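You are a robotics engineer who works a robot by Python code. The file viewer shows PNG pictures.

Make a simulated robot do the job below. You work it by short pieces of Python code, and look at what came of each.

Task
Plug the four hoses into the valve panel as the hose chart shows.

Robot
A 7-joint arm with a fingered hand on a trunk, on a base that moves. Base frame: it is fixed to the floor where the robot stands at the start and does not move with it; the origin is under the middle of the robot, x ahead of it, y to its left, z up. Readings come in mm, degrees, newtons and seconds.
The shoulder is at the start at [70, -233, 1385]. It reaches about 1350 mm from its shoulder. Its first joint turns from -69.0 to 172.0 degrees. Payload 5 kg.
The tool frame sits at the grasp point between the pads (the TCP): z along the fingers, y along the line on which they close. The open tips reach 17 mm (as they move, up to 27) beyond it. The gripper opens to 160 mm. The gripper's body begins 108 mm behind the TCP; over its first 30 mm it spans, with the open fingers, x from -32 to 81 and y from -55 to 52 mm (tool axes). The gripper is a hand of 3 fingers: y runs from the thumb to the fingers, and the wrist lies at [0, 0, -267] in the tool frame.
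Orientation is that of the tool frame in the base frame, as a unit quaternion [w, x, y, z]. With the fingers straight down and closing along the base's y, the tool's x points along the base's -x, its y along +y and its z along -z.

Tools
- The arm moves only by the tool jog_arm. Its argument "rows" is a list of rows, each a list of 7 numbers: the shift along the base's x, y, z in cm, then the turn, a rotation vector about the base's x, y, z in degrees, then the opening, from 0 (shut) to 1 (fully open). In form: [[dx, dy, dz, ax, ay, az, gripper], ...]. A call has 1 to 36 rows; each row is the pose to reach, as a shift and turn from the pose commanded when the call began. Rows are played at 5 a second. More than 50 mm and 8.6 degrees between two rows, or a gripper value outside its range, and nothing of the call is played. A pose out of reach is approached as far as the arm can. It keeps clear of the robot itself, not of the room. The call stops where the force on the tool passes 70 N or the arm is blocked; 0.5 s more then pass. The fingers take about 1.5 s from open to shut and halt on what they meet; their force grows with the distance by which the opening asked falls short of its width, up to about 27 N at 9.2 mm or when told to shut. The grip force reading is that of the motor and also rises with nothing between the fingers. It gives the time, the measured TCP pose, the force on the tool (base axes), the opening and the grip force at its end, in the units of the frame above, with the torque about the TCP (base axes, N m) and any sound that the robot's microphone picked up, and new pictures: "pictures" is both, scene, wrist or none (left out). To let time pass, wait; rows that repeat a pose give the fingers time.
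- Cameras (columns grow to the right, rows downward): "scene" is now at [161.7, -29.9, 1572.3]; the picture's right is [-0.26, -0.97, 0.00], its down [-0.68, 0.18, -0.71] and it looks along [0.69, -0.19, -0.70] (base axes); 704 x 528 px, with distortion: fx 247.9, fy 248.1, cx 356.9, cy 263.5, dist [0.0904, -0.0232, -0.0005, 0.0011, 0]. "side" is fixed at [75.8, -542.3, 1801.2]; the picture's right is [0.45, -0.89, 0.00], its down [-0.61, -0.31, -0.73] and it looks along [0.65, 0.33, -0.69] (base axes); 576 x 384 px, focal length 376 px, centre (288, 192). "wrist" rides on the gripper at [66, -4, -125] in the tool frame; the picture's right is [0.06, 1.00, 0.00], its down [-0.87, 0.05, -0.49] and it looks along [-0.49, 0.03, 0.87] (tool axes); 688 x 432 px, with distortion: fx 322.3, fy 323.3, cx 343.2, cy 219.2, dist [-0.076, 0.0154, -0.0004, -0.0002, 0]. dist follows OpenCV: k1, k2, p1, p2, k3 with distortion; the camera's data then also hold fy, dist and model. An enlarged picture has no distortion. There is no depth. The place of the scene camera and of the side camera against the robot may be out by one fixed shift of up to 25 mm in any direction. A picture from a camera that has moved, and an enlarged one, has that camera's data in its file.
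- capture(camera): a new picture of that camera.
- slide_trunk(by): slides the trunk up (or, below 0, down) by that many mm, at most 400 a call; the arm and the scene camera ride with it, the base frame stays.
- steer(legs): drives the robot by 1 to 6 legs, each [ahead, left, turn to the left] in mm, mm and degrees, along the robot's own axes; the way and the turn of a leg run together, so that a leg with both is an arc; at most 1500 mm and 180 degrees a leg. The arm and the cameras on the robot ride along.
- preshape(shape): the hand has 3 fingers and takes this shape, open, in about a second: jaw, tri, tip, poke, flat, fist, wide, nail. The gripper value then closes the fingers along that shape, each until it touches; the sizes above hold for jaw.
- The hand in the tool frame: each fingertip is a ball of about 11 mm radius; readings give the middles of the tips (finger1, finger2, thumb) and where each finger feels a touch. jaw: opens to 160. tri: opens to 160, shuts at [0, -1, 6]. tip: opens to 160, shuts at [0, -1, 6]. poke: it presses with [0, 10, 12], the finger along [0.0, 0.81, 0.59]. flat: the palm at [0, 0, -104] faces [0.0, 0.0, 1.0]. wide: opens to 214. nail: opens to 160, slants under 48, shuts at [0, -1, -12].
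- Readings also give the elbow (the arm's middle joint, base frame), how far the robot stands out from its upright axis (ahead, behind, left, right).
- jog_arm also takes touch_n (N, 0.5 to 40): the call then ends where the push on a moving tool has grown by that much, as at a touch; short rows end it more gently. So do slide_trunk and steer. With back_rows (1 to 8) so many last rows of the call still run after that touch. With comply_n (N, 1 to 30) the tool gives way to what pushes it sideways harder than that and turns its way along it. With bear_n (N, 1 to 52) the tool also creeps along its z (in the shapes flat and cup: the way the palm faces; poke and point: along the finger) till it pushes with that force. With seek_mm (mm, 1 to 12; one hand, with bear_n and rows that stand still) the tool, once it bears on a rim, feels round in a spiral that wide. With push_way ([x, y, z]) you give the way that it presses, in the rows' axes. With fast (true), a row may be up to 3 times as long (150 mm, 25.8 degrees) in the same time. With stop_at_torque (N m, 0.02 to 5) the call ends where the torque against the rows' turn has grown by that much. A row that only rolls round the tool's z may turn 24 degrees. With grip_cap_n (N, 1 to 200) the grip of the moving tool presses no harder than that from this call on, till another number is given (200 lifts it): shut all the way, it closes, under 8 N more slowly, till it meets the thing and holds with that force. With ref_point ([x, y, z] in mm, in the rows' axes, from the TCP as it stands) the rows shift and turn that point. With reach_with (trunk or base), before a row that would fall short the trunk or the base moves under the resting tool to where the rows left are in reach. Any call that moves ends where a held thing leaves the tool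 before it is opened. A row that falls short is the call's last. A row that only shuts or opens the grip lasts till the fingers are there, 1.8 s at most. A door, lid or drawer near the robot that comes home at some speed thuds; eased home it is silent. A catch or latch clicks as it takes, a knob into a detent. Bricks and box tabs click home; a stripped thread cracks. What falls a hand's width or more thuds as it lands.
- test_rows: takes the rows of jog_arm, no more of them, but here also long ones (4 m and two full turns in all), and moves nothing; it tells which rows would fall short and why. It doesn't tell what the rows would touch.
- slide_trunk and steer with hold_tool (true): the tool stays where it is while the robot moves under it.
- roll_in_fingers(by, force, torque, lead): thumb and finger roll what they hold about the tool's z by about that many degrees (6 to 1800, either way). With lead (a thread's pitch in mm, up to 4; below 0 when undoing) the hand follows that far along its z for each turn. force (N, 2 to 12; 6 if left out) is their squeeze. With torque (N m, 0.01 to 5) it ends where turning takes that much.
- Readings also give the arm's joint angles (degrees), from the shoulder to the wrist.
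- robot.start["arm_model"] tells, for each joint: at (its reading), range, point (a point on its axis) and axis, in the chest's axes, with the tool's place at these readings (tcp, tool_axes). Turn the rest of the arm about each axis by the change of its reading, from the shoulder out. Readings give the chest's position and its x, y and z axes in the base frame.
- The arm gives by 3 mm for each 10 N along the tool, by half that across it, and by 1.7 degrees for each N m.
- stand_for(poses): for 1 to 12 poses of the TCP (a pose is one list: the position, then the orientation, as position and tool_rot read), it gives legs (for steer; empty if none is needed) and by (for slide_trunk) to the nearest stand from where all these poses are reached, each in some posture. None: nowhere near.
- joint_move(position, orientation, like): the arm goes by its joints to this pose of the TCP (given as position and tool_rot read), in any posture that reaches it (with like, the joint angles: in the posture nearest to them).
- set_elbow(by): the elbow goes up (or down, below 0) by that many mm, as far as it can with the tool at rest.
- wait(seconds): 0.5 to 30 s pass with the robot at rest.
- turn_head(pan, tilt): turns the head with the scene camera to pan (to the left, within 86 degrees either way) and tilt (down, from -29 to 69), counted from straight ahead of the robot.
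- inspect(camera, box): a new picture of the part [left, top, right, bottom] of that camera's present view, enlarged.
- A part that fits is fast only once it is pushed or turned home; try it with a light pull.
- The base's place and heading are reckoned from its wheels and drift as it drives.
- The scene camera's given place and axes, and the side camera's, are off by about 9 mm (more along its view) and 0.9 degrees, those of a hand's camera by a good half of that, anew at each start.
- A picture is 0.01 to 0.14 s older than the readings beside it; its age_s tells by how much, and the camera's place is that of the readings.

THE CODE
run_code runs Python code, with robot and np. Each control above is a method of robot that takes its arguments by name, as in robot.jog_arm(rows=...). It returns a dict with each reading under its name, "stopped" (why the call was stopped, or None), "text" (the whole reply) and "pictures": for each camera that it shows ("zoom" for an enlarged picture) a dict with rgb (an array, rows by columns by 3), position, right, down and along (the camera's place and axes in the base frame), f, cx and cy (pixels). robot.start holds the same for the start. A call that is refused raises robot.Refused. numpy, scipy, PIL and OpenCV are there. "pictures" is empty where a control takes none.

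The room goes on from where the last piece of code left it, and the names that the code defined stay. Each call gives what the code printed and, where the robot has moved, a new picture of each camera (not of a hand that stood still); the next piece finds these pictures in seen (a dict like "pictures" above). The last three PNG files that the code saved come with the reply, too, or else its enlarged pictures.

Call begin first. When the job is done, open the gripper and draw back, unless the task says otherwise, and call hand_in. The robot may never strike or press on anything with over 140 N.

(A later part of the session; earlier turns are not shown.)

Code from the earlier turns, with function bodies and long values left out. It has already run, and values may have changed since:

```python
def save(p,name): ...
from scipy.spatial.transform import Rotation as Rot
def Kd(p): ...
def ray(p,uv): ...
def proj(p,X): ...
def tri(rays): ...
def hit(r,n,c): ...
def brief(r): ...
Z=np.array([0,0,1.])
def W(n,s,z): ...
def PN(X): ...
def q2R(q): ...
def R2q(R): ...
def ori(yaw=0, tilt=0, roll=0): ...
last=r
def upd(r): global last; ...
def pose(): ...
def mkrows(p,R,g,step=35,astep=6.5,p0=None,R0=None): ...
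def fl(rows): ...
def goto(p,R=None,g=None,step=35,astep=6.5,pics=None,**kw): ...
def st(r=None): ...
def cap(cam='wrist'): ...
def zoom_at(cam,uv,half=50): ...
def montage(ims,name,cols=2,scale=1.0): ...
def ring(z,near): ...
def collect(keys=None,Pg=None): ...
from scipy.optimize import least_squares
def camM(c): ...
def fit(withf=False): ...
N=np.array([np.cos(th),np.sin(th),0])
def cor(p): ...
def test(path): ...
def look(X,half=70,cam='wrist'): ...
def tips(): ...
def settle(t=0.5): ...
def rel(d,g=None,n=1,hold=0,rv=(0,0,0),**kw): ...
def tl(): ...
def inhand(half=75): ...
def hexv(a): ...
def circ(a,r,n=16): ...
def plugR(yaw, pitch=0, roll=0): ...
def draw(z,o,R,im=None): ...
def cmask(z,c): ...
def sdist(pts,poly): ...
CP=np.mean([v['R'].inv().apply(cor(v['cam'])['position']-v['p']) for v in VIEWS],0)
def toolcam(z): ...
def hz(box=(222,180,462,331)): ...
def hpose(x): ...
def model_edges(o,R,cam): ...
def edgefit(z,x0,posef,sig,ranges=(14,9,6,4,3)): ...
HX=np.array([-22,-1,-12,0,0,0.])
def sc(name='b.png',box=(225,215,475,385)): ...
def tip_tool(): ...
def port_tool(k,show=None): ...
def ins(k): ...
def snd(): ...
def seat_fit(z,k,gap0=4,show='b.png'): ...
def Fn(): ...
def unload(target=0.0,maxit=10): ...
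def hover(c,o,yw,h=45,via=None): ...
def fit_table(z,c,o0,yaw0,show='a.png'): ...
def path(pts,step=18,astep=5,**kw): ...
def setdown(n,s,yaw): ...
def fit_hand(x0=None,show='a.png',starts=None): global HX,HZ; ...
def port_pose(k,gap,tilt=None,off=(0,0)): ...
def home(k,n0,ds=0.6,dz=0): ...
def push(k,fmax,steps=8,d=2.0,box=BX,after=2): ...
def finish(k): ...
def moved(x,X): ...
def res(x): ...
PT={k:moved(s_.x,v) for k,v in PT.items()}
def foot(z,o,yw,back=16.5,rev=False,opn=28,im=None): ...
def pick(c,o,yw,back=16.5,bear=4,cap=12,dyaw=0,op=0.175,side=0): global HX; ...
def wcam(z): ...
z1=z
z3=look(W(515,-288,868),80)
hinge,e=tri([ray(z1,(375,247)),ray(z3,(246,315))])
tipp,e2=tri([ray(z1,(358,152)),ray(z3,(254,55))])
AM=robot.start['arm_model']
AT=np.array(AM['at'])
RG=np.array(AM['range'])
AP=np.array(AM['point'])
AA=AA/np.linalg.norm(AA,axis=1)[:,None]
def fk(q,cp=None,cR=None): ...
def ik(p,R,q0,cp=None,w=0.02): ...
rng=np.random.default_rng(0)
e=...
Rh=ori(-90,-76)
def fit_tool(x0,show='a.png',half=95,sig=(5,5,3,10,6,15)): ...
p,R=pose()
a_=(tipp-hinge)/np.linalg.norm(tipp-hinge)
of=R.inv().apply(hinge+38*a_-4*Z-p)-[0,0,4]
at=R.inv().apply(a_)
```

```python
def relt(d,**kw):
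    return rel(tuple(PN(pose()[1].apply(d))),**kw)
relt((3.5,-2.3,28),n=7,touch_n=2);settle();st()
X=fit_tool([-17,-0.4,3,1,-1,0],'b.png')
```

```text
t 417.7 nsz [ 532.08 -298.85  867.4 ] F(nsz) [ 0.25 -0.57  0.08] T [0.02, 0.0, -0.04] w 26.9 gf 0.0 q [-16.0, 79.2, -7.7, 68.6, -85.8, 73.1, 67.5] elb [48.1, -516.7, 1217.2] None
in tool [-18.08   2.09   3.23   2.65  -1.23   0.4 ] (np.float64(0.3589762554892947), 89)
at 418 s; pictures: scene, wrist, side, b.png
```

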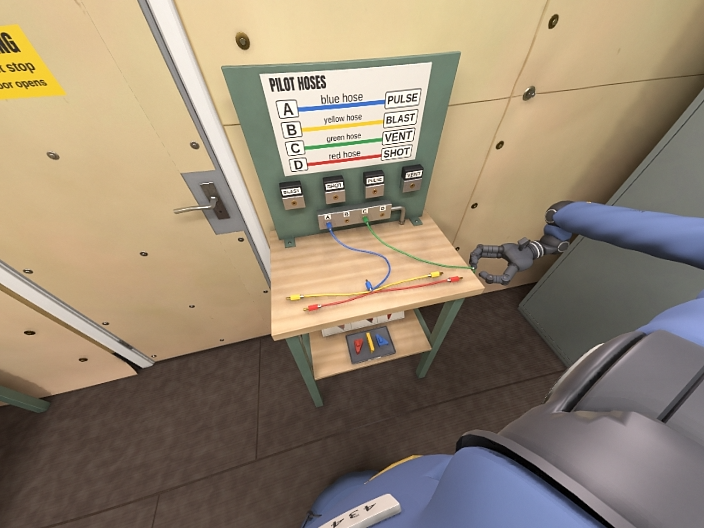

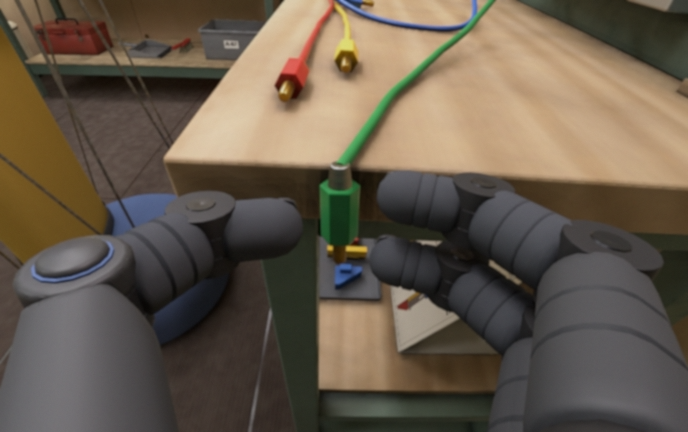

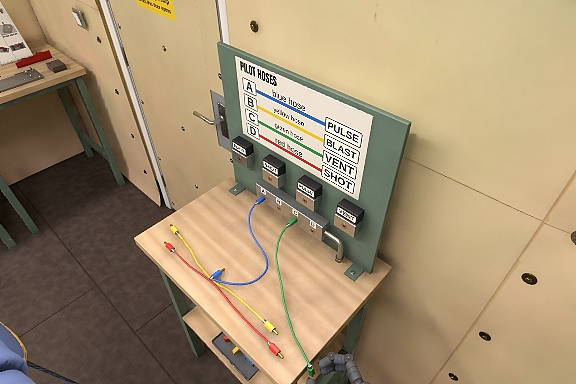

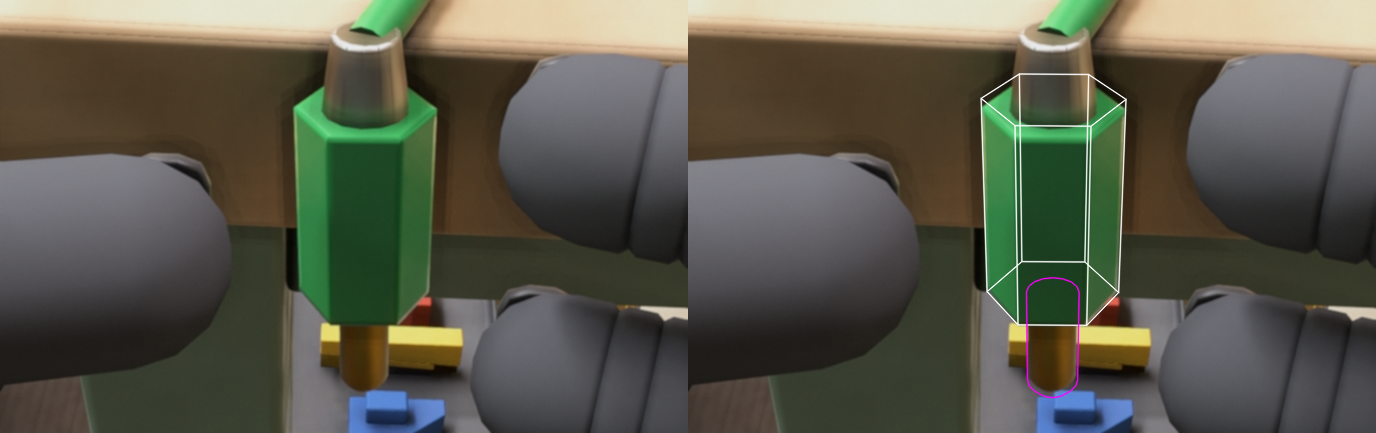

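```python
c=toolcam(cap());o_,R_=hpose(X);zt_=toolcam(zoom_at('wrist',proj(c,o_+R_.apply([-10,0,0])),95))
sols=[]
for pt in(-4,-8,-12):
    for dx in (0,-1.5):
        x,r_,n=edgefit(zt_,np.r_[X[0]+dx,X[1],X[2]+1,X[3],pt,0],hpose,np.array([5,5,3,10,10,15.]),ranges=(9,6,4,3));print(x,r_,n);sols.append(((r_+.3)/n,x))
X=min(sols,key=lambda a:a[0])[1];montage([zt_['rgb'],draw(zt_,*hpose(X))],'a.png')
z=robot.inspect(camera='side',box=[290,350,340,384])['pictures']['zoom'];save(z,'b.png')
```

```text
[-18.04   2.12   3.55   2.69  -2.82   0.47] 0.4882680669334012 89
[-19.22   2.17   5.1    2.59  -5.9    0.62] 0.5075262106673203 93
[-19.17   2.17   5.06   2.58  -5.97   0.6 ] 0.5025151238624163 93
[-19.21   2.17   5.12   2.58  -5.96   0.59] 0.4882221216019788 93
[-19.2    2.17   5.11   2.59  -5.96   0.58] 0.5085521216149392 93
[-21.19   2.26   6.1    2.64 -10.53   0.55] 0.4859836879472325 80
at 418 s; pictures: a.png, b.png
```

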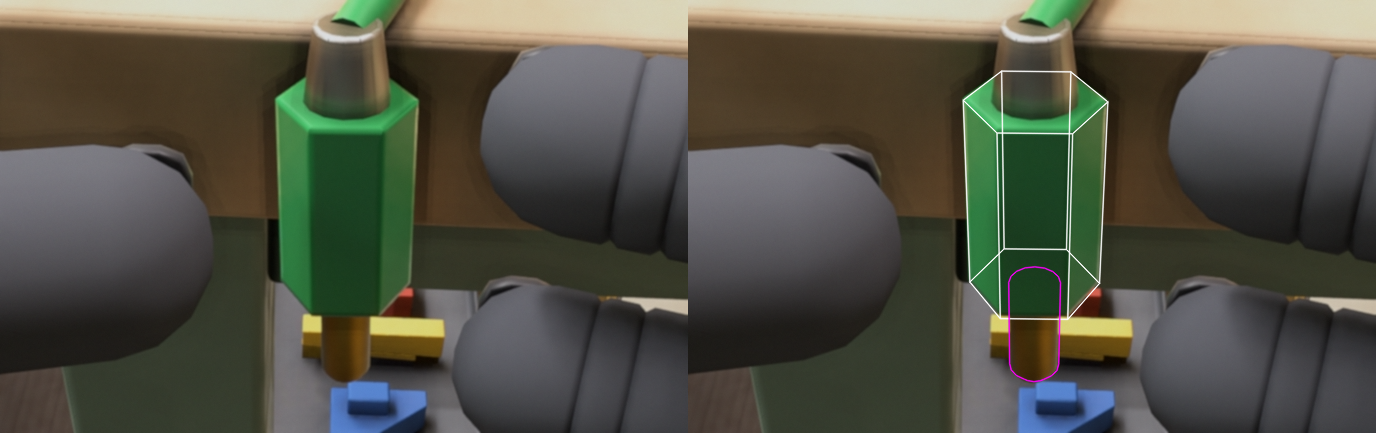

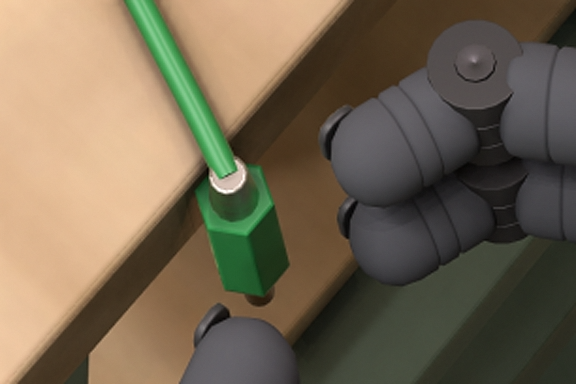

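```python
rv=(ori(-90,-82)*ori(-90,-76).inv()).as_rotvec(degrees=True)
relt((-1.3,1.8,0),n=4,rv=rv);settle();st()
X=fit_tool([-18,0.3,3.5,2,0,0],'a.png',sig=(5,5,2,10,8,15))
relt((X[0]+17.5,X[1]-0.4,12),n=6,touch_n=1.5)
relt((0,0,10),n=10,touch_n=1.5);settle();st();tl()
X=fit_tool([-17.5,0.3,-14,2,0,0],'b.png',half=110,sig=(5,5,2,10,8,15))
```

```text
t 420.1 nsz [ 532.32 -297.53  867.1 ] F(nsz) [-0.09  0.22  0.43] T [0.02, 0.01, 0.0] w 26.9 gf 0.1 q [-5.5, 83.7, -30.1, 69.9, -68.6, 87.0, 75.8] elb [63.1, -523.5, 1243.0] None
in tool [-18.94   2.17   1.61   2.68  -1.34   0.25] (np.float64(0.4494035942904088), 77)
STOP stopped in row 7: the force on the tool changed by as much as was asked; the commanded pose now lies on the row's line, as far along as the tool got
t 424.1 nsz [ 532.87 -280.81  865.  ] F(nsz) [ 0.18 -0.24 -0.76] T [0.01, 0.01, 0.02] w 28.2 gf 0.1 q [-10.2, 81.2, -21.3, 70.6, -73.1, 83.1, 74.4] elb [57.6, -519.2, 1224.5] None
['fingertips: [[15.4, 25.7, -12.0], [-15.4, 24.2, -11.9], [-0.9, -26.3, -14.2]]']
in tool [-17.45   0.27 -15.73   2.71  -1.9    0.16] (np.float64(0.4606864806709711), 73)
at 424 s; pictures: scene, wrist, side, a.png, b.png
```

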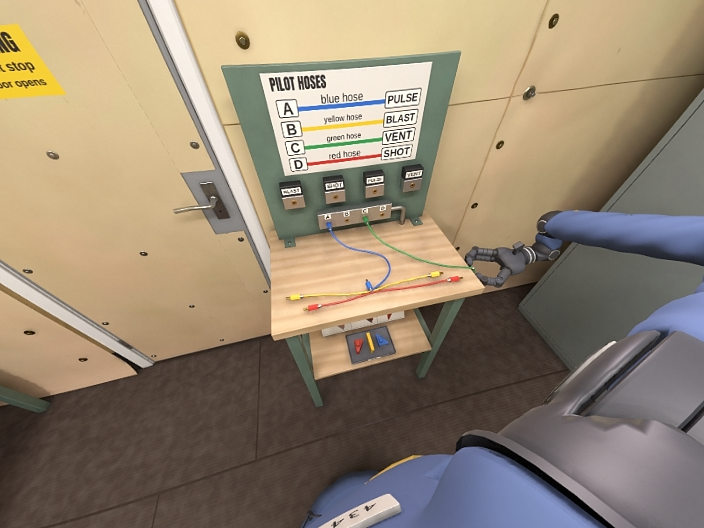

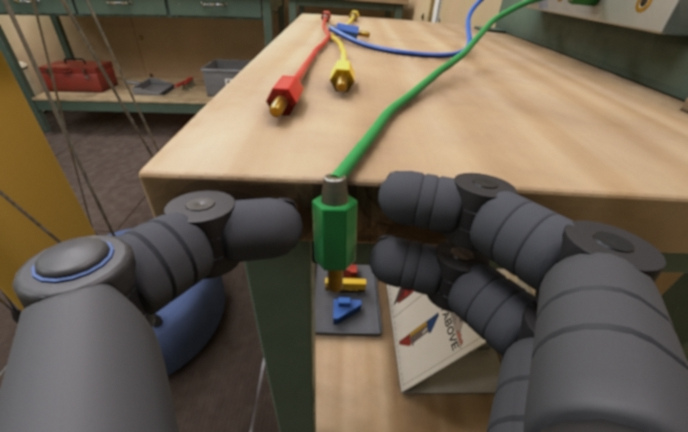

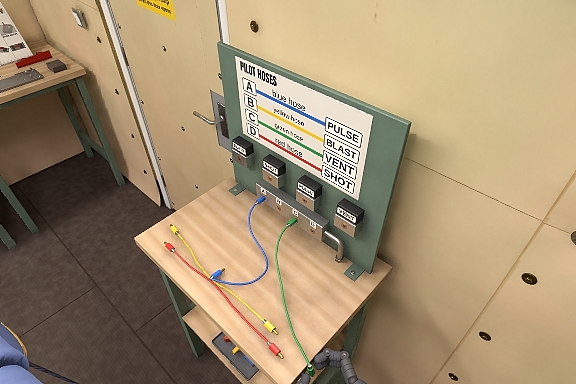

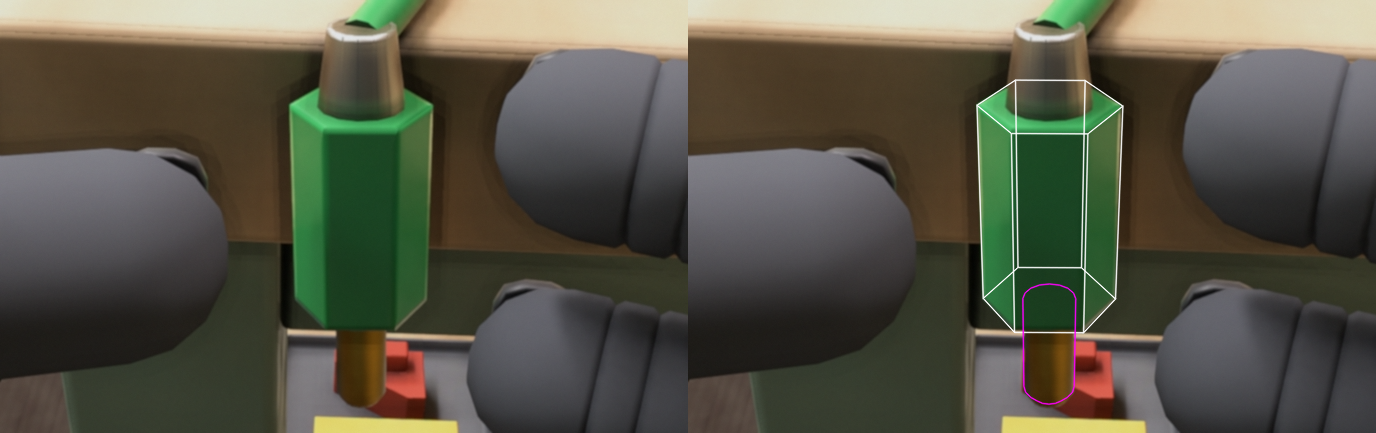

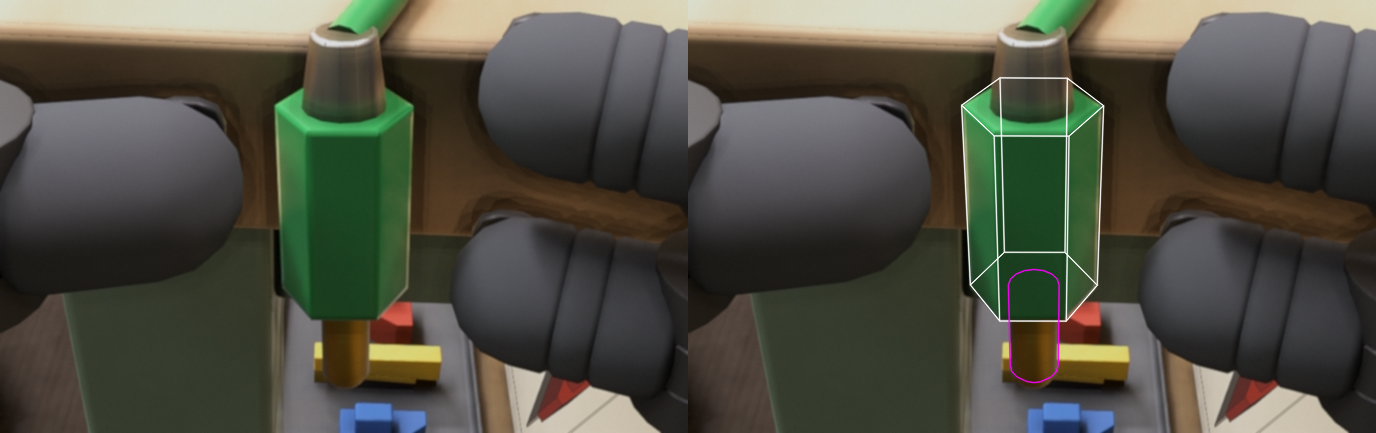

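```python
rel((0,0,0),g=0,hold=3,grip_cap_n=5);settle(1);st();tl();za=hz()
if last['grip_width']>7:
    rel((0,-4,6),n=3);settle();tl()
    rel((0,0,0),hold=3,grip_cap_n=12);settle(1.5);st();tl()
    fit_hand(x0=[-17.5,0,-14,0,-2,0],show='b.png')
save(za,'a.png')
```

```text
t 427.0 nsz [ 532.79 -281.25  865.2 ] F(nsz) [-0.   -1.56  0.28] T [0.0, -0.02, 0.02] w 7.8 gf 4.2 q [-10.1, 81.3, -21.4, 70.6, -73.0, 83.1, 74.5] elb [57.6, -519.2, 1224.5] None
['fingertips: [[15.6, 11.3, -12.6], [-15.2, 12.3, -11.9], [-0.3, -18.8, -13.2]]', 'touch: [[11.4, 5.8, -9.4], [-15.4, 3.8, -6.2], [-0.2, -9.7, -8.1]]']
['fingertips: [[15.6, 11.3, -12.6], [-15.2, 12.3, -11.9], [-0.3, -18.8, -13.2]]', 'touch: [[10.7, 5.2, -8.6], [-13.4, 3.8, -4.9], [-0.3, -9.7, -7.8]]']
t 430.8 nsz [ 533.83 -284.48  869.3 ] F(nsz) [ 0.07  0.15 -0.05] T [0.02, 0.01, -0.01] w 6.1 gf 8.0 q [-10.1, 81.9, -21.7, 70.6, -73.1, 83.8, 74.2] elb [56.9, -520.7, 1233.7] None
['fingertips: [[14.0, 12.2, -10.6], [-15.2, 12.3, -11.9], [0.8, -17.3, -12.9]]', 'touch: [[12.6, 3.4, -7.6], [-13.1, 4.6, -4.4], [0.8, -10.4, -8.1]]']
in hand [-16.1    1.28 -13.76   2.19  -6.01   7.37] res 0.38 n 31 tip [-32.     1.89 -12.09]
at 431 s; pictures: scene, wrist, side, b.png, a.png
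```

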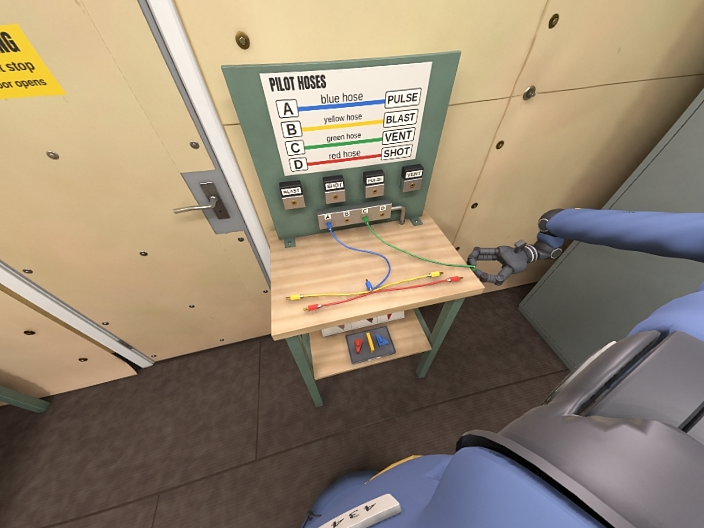

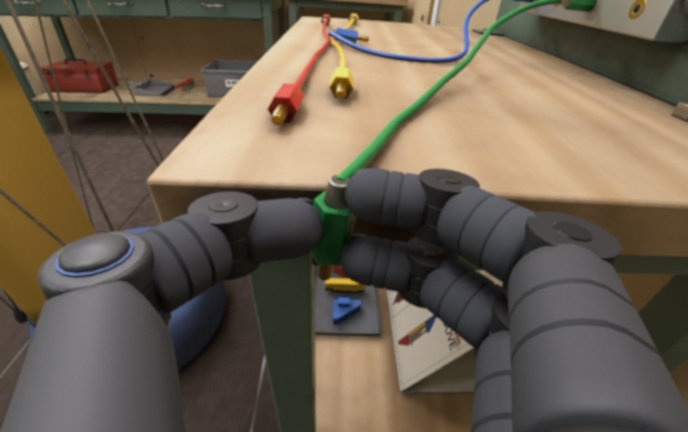

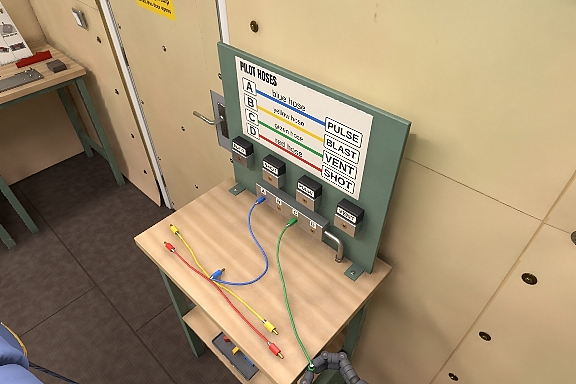

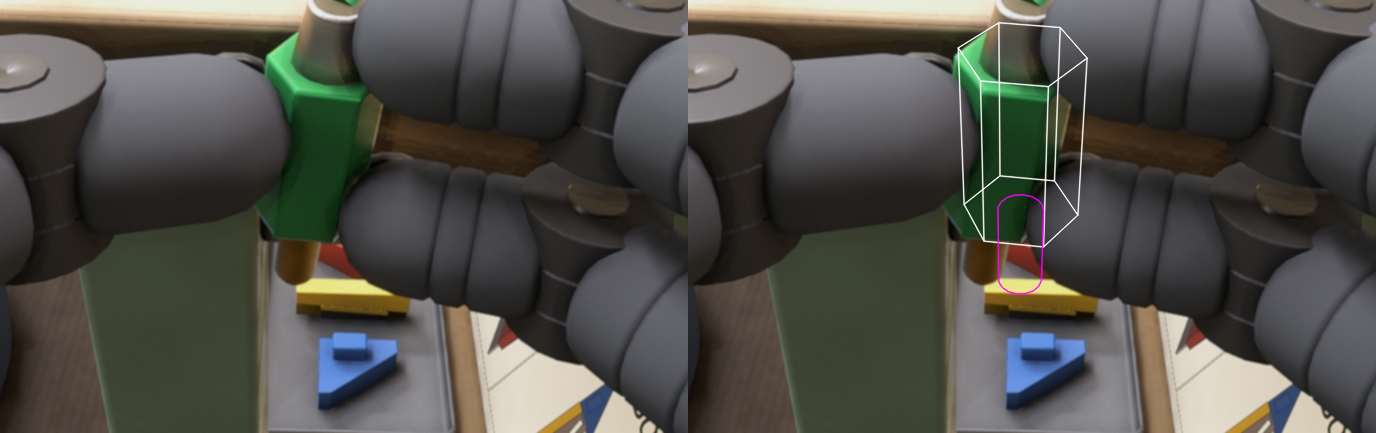

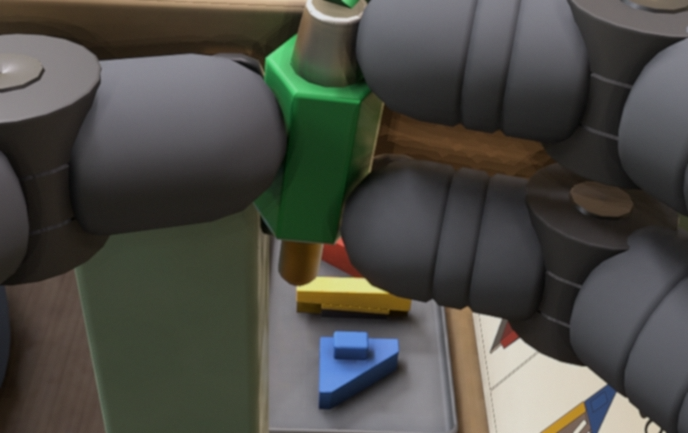

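```python
def fit_hand2(x0,show='a.png',zs=2.0,grid=None):
    global HX,HZ
    HZ=z=hz((222,170,462,321));sols=[]
    for d in grid or [(dx,dyw,dp,dr) for dx in(0,2,-2) for dyw in(0,-3,3) for dp in (0,-4,4) for dr in (0,10)]:
        try: x,r_,n=edgefit(z,np.array(x0,float)+[d[0],0,0,d[1],d[2],d[3]],hpose,np.array([5,5,zs,10,8,15]),ranges=(10,7,4,3))
        except Exception: continue
        sols.append(((r_+0.3)/n,x,r_,n))
    sols.sort(key=lambda a:a[0])
    for s__ in sols[:4]: print(s__[1],'%.2f %d'%s__[2:])
    HX=sols[0][1];print('tip',tip_tool())
    if show: montage([z['rgb'],draw(z,*hpose(HX))],show)
za=hz();settle(5);st();tl();zb=hz();montage([za['rgb'],zb['rgb']],'b.png')
fit_hand2([-19,-3,-9,-7,-12,5])
```

```text
t 435.8 nsz [ 533.83 -284.48  869.3 ] F(nsz) [-0.04  0.1  -0.14] T [0.02, 0.02, 0.01] w 6.1 gf 9.1 q [-10.1, 81.9, -21.7, 70.6, -73.1, 83.8, 74.2] elb [56.9, -520.7, 1233.7] None
['fingertips: [[14.0, 12.2, -10.6], [-15.2, 12.3, -11.9], [0.8, -17.3, -12.9]]', 'touch: [[13.1, 4.7, -7.0], [-13.1, 3.9, -3.6], [0.1, -9.8, -7.7]]']
[-18.72  -3.19  -9.28  -6.6  -10.68  -1.05] 0.18 24
[-16.6   -2.84 -11.98  -5.5  -11.47  -0.43] 0.20 24
[-16.91  -2.8  -11.54  -5.37 -11.44  -0.51] 0.14 21
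[-17.44  -2.99 -10.93  -5.78 -10.89  -0.99] 0.20 22
tip [-34.34  -5.    -6.32]
at 436 s; pictures: scene, wrist, side, b.png, a.png
```

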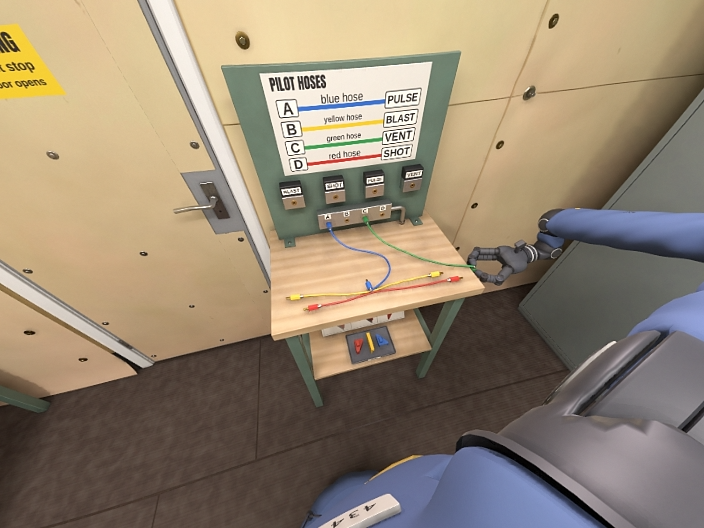

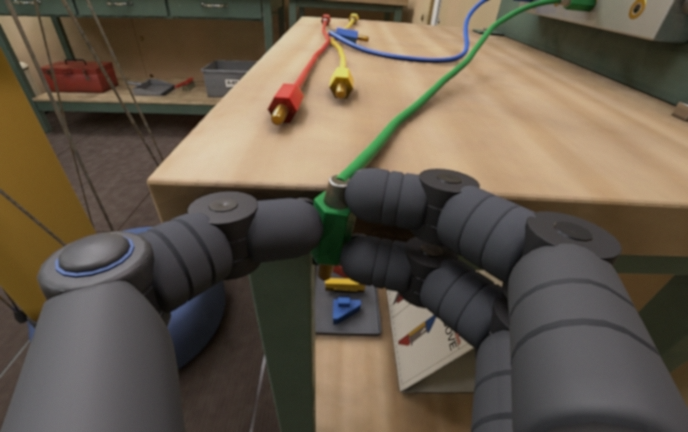

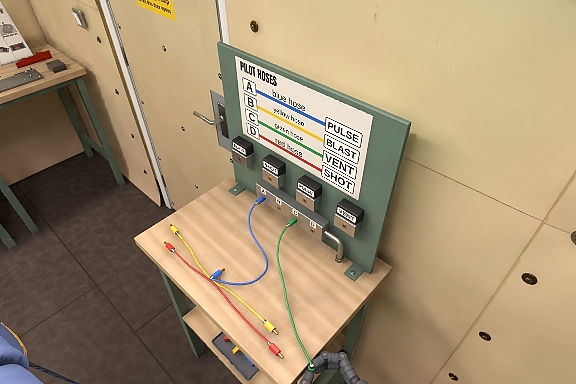

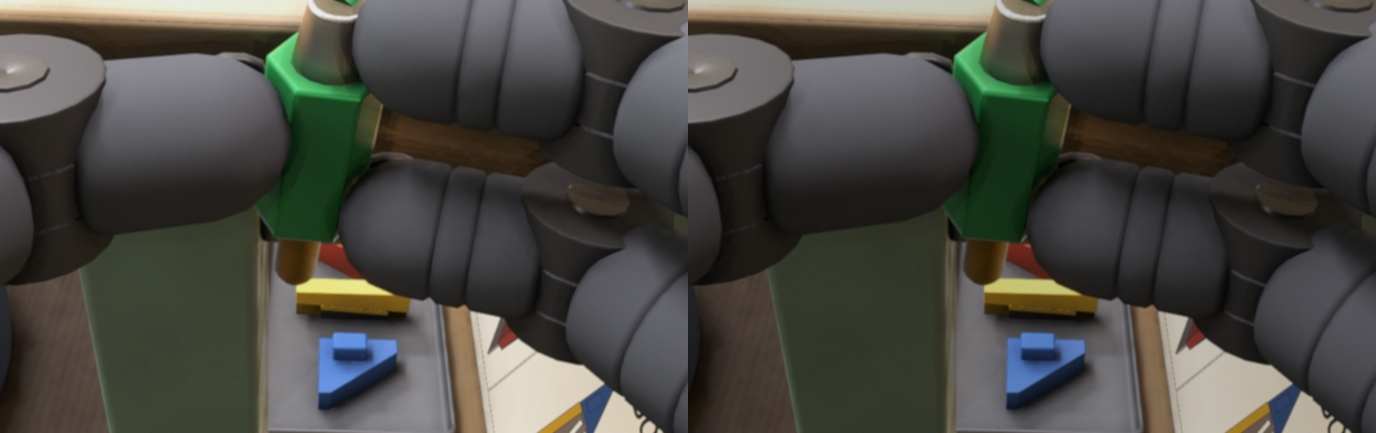

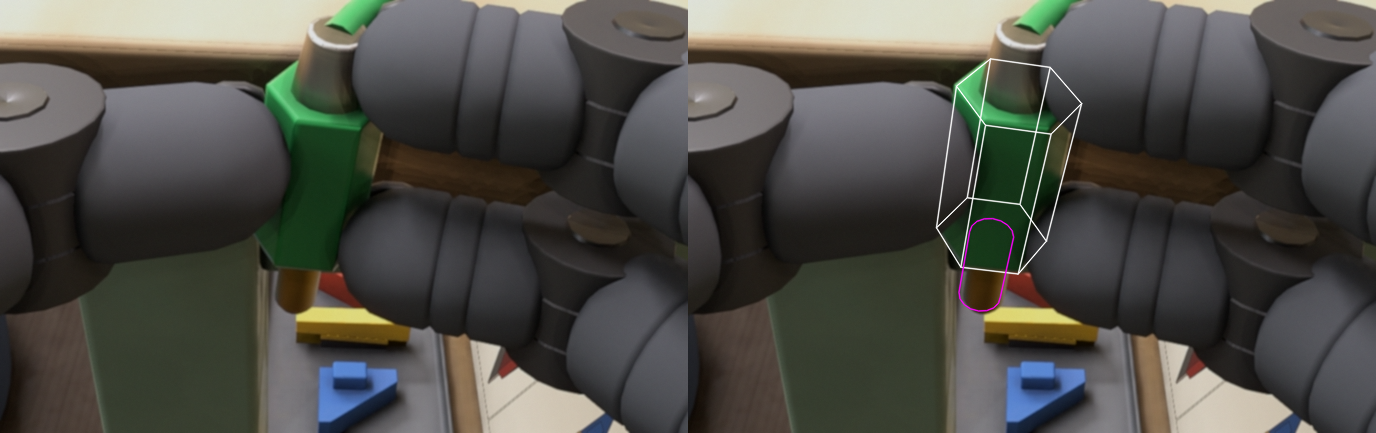

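```python
P1=[(W(538,-283,925),ori(-90,-80)),(W(580,-262,975),ori(-90,-45)),(W(640,-235,1010),ori(-80,-5)),(W(700,-190,1040),ori(-30,5)),(W(745,-153,1048),ori(6,12)),(W(790,-153,1048),ori(6,12))]
test(P1)
```

```text
would fall short: row 3, 4, 5 (row 3: joint 1, 5 at its end (1 is at the shoulder); short by 30.0 mm and 16.0 degrees; another posture of the arm reaches the last pose; with reach_with the robot looks for a place from which the rows are in reach)
fingertips at the last pose, as now bent (base frame): [[700.0, -354.0, 1056.0], [729.0, -359.0, 1064.0], [709.0, -386.0, 1061.0]]
at 436 s; pictures: scene, wrist, side
```

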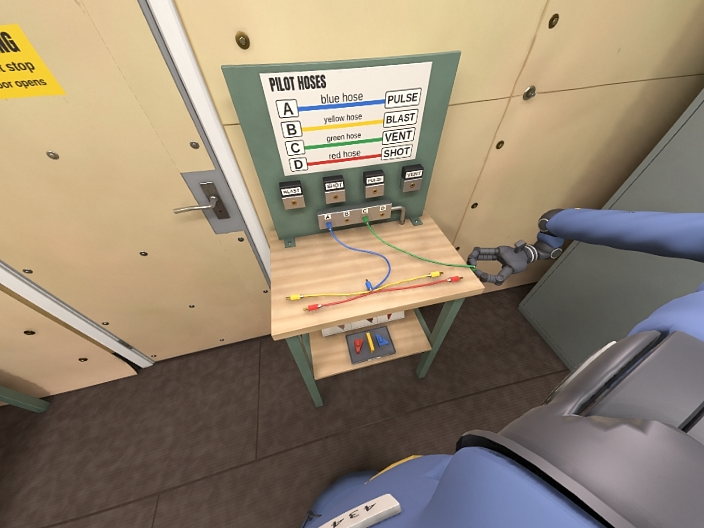

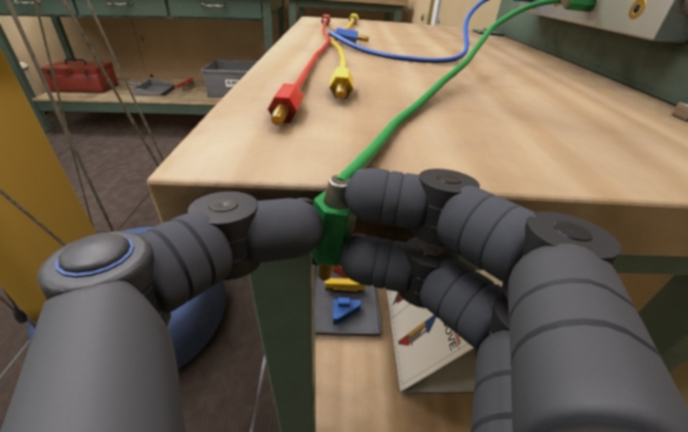

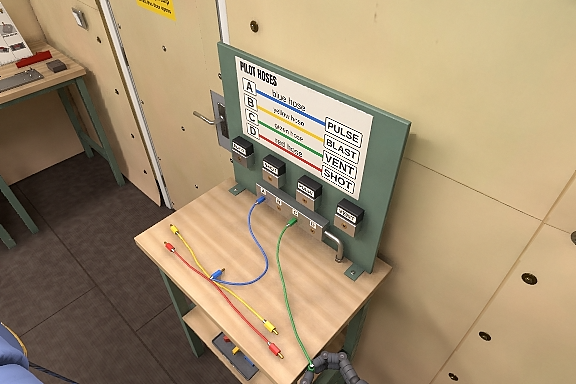

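```python
path([(W(536,-285,900),ori(-90,-81)),(W(540,-280,935),ori(-90,-78)),(W(585,-250,975),ori(-90,-55))],step=10,astep=3);st();tl()
upd(robot.slide_trunk(by=190,hold_tool=True));st();tl();snd()
test(P1[2:])
```

```text
t 439.8 nsz [ 584.2  -250.01  976.6 ] F(nsz) [-0.36  0.52 -0.8 ] T [0.02, 0.0, -0.01] w 6.1 gf 7.9 q [-45.3, 77.8, 44.3, 90.5, -78.4, 45.4, 101.4] elb [-4.9, -525.1, 1244.4] None
['fingertips: [[14.0, 12.2, -10.6], [-14.5, 11.8, -10.7], [0.8, -17.3, -12.9]]', 'touch: [[11.2, 4.3, -6.8], [-13.3, 4.2, -3.6], [-1.3, -10.2, -8.3]]']
t 443.2 nsz [ 584.49 -248.16  972.9 ] F(nsz) [-0.28 -0.81 -0.9 ] T [0.02, -0.02, 0.02] w 4.0 gf 8.9 q [-51.7, 92.7, 7.2, 85.3, -22.4, 56.6, 118.1] elb [90.0, -523.6, 1514.6] None
['fingertips: [[14.9, 10.5, -11.3], [-14.5, 11.8, -10.7], [0.8, -17.3, -12.9]]', 'touch: [[14.4, 4.2, -7.7], [-13.9, 4.2, -3.2], [-0.9, -8.9, -5.8]]']
every row is in reach
fingertips at the last pose, as now bent (base frame): [[700.0, -356.0, 1058.0], [729.0, -361.0, 1065.0], [709.0, -387.0, 1064.0]]
at 443 s; pictures: scene, wrist, side
```

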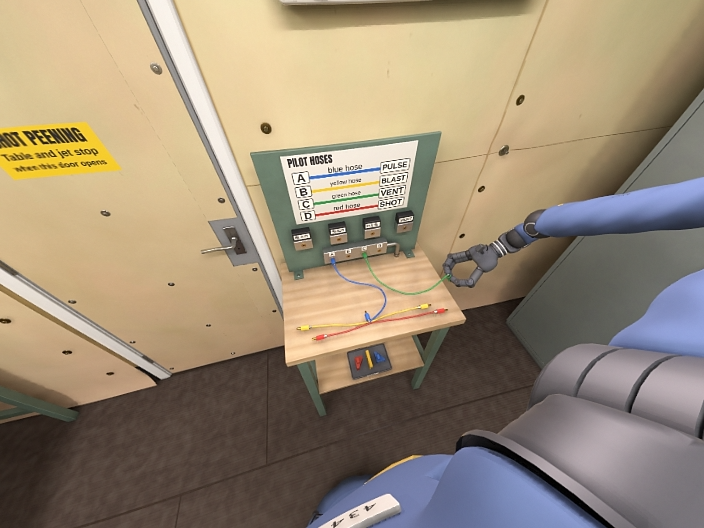

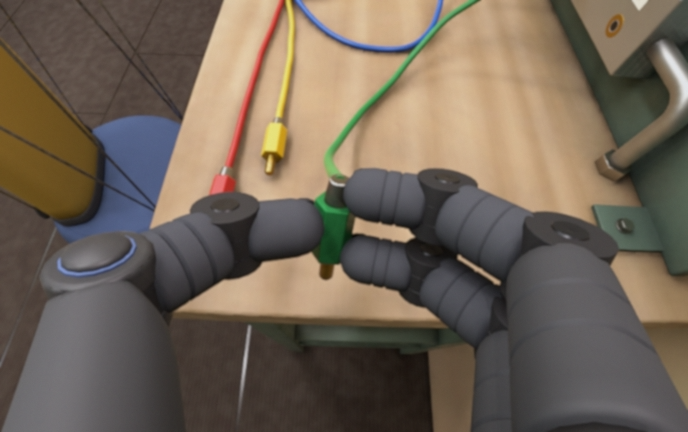

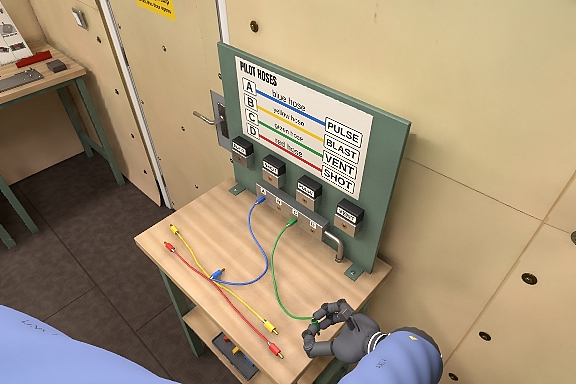

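```python
P2=[(W(630,-225,960),ori(-85,-15)),(W(680,-190,940),ori(-40,5)),(W(700,-175,930),ori(0,8))]
test(P2+P1[3:])
path(P2,step=10,astep=4);st();tl()
za=hz();settle(4);st();tl();zb=hz();montage([za['rgb'],zb['rgb']],'b.png')
fit_hand2([-19,-2,-8,-4,-10,0],zs=2)
```

```text
every row is in reach
fingertips at the last pose, as now bent (base frame): [[700.0, -356.0, 1058.0], [729.0, -361.0, 1065.0], [709.0, -387.0, 1064.0]]
t 451.0 nsz [ 698.32 -175.92  932.8 ] F(nsz) [ 0.29  0.08 -0.4 ] T [-0.01, 0.0, 0.02] w 3.8 gf 8.5 q [-59.6, 133.2, -1.3, 102.3, -16.5, 1.5, 60.3] elb [393.7, -374.4, 1681.0] None
['fingertips: [[14.9, 10.5, -11.3], [-14.5, 11.8, -10.7], [0.0, -18.3, -12.2]]', 'touch: [[13.8, 4.4, -8.1], [-14.1, 4.3, -2.9], [-1.8, -9.2, -5.8]]']
t 455.0 nsz [ 698.42 -175.89  932.8 ] F(nsz) [ 0.05  0.02 -0.13] T [-0.01, 0.01, 0.0] w 3.8 gf 8.3 q [-59.6, 133.2, -1.3, 102.3, -16.5, 1.5, 60.3] elb [393.7, -374.4, 1681.0] None
['fingertips: [[14.9, 10.5, -11.3], [-14.5, 11.8, -10.7], [0.0, -18.3, -12.2]]', 'touch: [[14.4, 4.4, -7.1], [-13.9, 4.4, -3.5], [-1.9, -9.3, -6.0]]']
[-22.54  -2.38  -3.86  -4.93  -7.28  -1.85] 0.28 59
[-22.17  -2.38  -4.33  -4.81  -7.19  -2.07] 0.29 59
[-20.02  -2.41  -7.    -4.28  -7.48  -2.86] 0.50 59
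[-19.19  -2.43  -8.01  -4.39  -7.95  -1.13] 0.53 59
tip [-38.35  -3.75  -1.83]
at 455 s; pictures: scene, wrist, side, b.png, a.png
```

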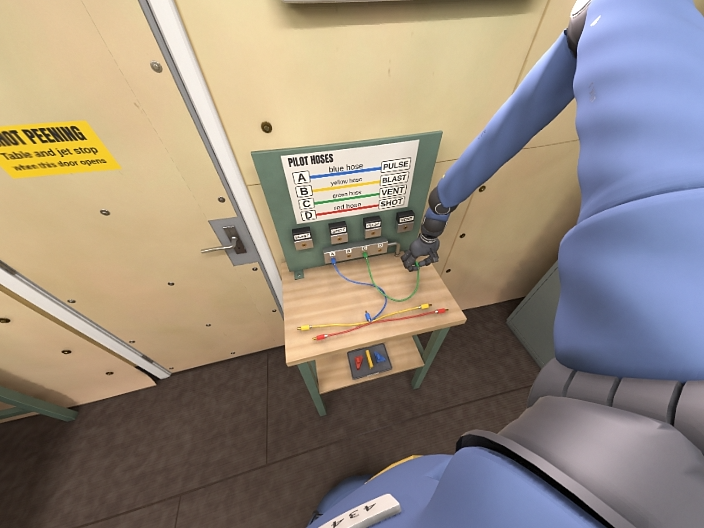

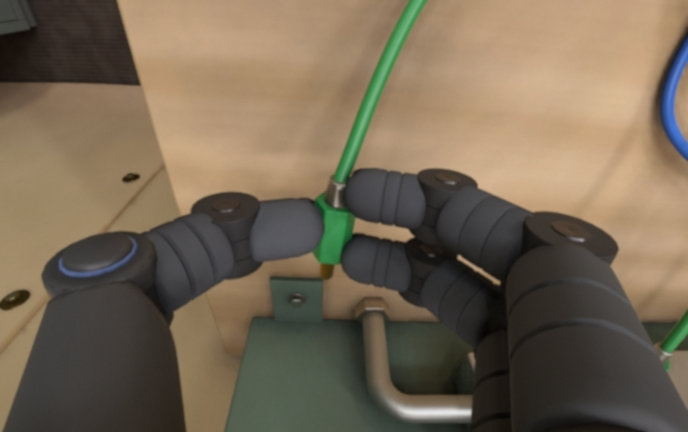

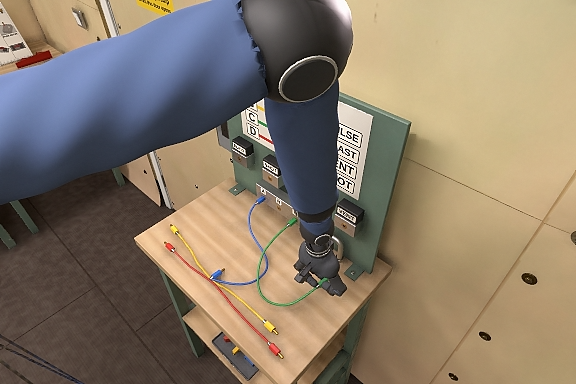

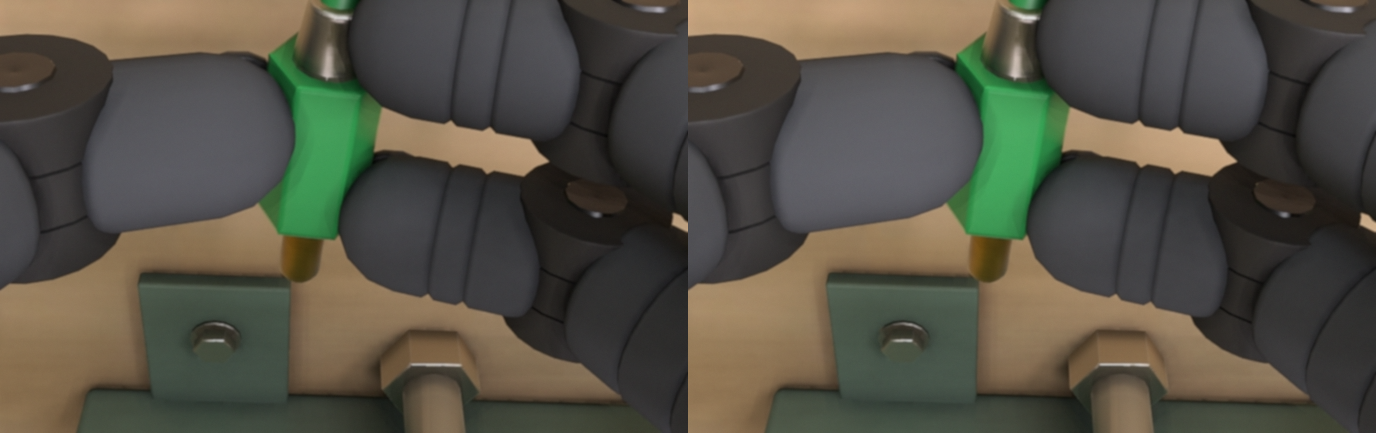

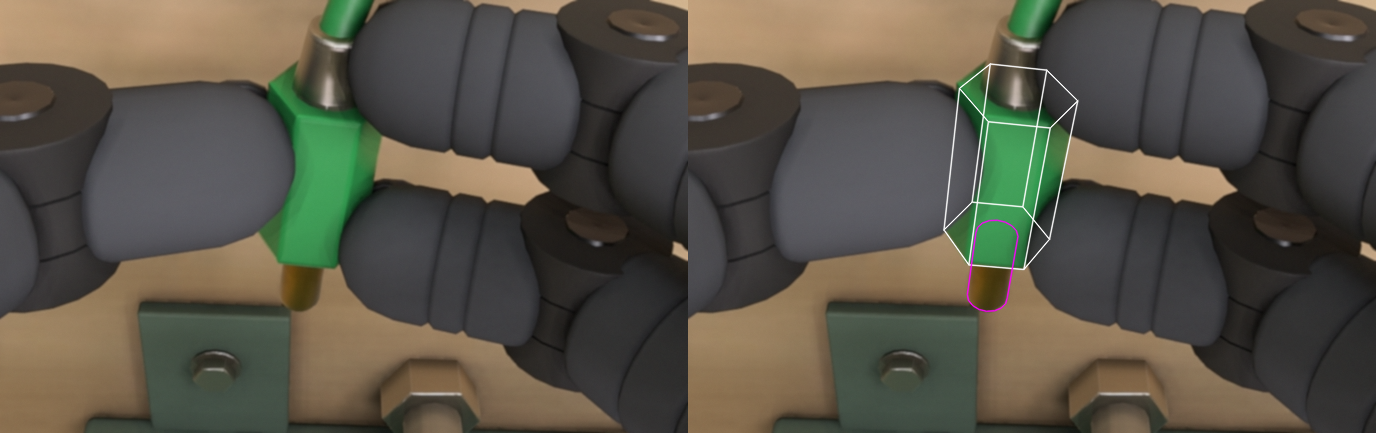

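```python
HX=np.array([-21,-2.4,-5.7,-4.7,-7.5,-1.])
path([(W(725,-160,1030),ori(3,8)),port_pose('VENT',16)],step=9,astep=3);settle(1);st();tl()
fit_hand2(HX,zs=2,grid=[(0,0,0,0),(1,0,2,0),(-1,0,-2,0),(0,2,0,8),(0,-2,0,-8)])
Y=port_tool('VENT','b.png')
zs_=look(PT['VENT']-15*N-14*Z,24,'side');save(zs_,'c.png')
```

```text
t 459.8 nsz [ 761.67 -153.81 1054.3 ] F(nsz) [ 0.17  0.1  -0.19] T [0.01, 0.0, 0.02] w 3.8 gf 8.8 q [-49.0, 135.1, 0.3, 101.2, -24.9, 10.7, 55.8] elb [366.0, -362.2, 1750.0] None
['fingertips: [[14.9, 10.5, -11.3], [-14.5, 11.8, -10.7], [0.0, -18.3, -12.2]]', 'touch: [[14.0, 4.2, -8.0], [-13.6, 3.4, -3.5], [-2.0, -9.0, -5.9]]']
[-18.28  -2.59  -9.37  -4.53  -8.31  -1.64] 0.46 47
[-18.18  -2.59  -9.48  -4.54  -8.39  -1.57] 0.46 47
[-18.14  -2.59  -9.55  -4.57  -8.38  -1.6 ] 0.52 47
[-20.64  -2.7   -6.24  -4.28  -6.7   -5.15] 0.56 49
tip [-34.06  -3.84  -7.05]
seen-pred nsz [0.   1.32 2.1 ] ring dia 17.60  port-tip nsz [17.75  2.75 -2.45]
at 460 s; pictures: scene, wrist, side, a.png, b.png, c.png
```

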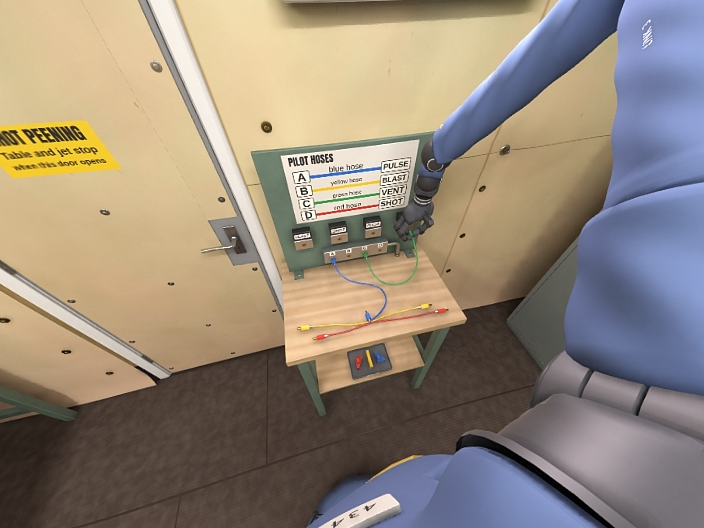

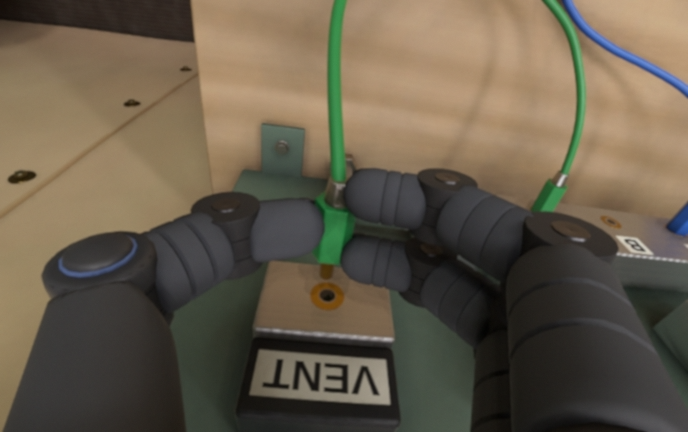

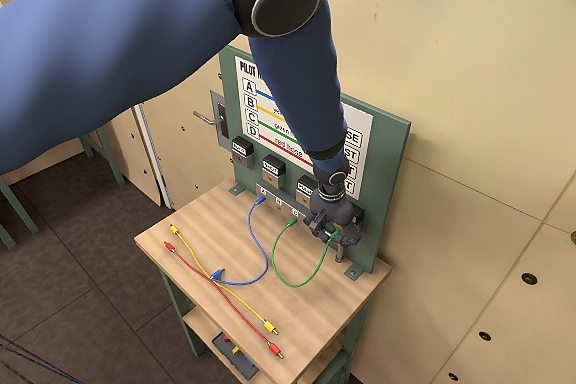

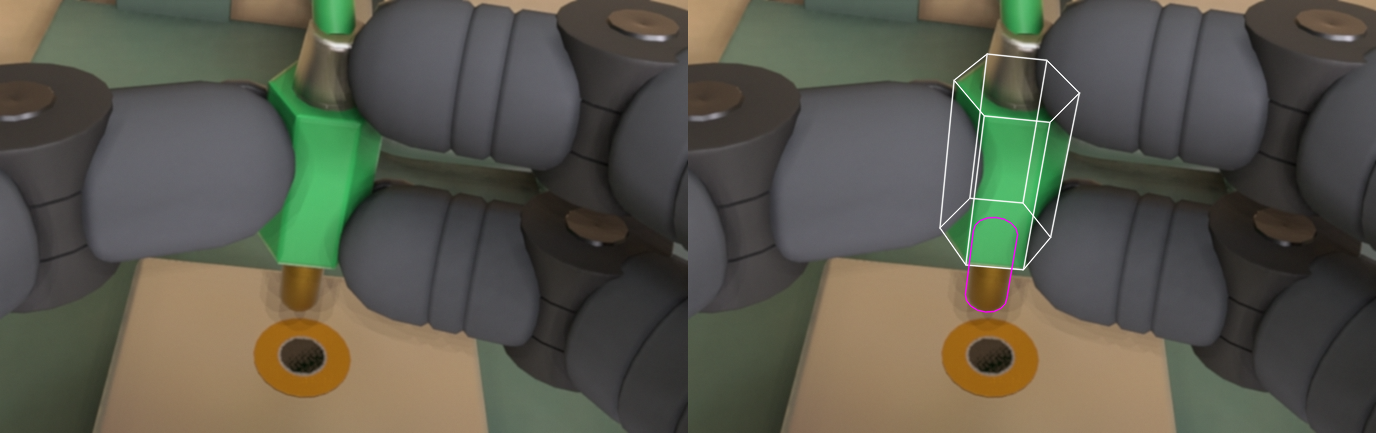

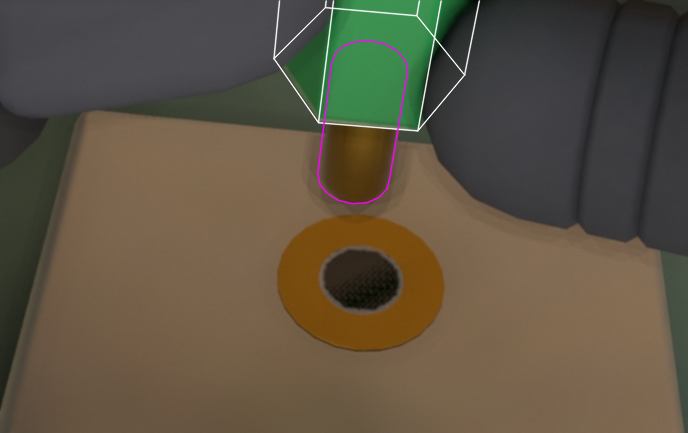

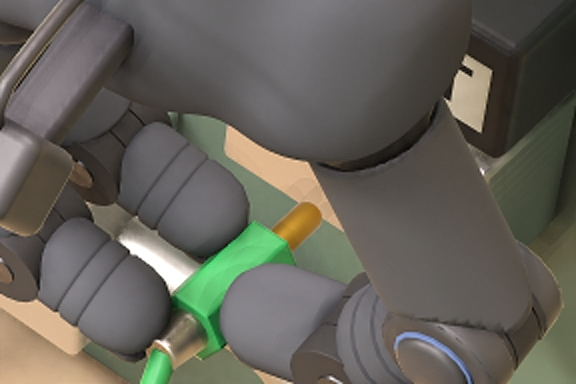

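```python
zr=robot.inspect(camera='side',box=[290,190,370,250])['pictures']['zoom']
p,R=pose();Yw=p+R.apply(Y)
o1,v1=ray(zr,(378,231));off=Yw-(o1+((Yw-o1)@v1)*v1);print('side offset',off)
zs2=dict(zs_);zs2['position']=zs_['position']+off
tw=p+R.apply(tip_tool());cw=p+R.apply(CP)
T3,e=tri([(cw,(tw-cw)/np.linalg.norm(tw-cw)),ray(zs2,(314.5,209.5))]);print('tip in tool',R.inv().apply(T3-p),e,'port-tip',PN(Yw-T3))
o_,R_=hpose(HX);a=draw(zs2,p+R.apply(o_),R*R_)
HXb=HX.copy();HXb[:3]+=R.inv().apply(T3-tw);o_,R_=hpose(HXb);b=draw(zs2,p+R.apply(o_),R*R_)
montage([a,b],'a.png',scale=1.2)
```

```text
side offset [8.91 5.88 9.07]
tip in tool [-35.82  -3.68  -5.52] [0.4, 0.4] port-tip [15.81  2.43 -1.18]
at 460 s; pictures: a.png
```

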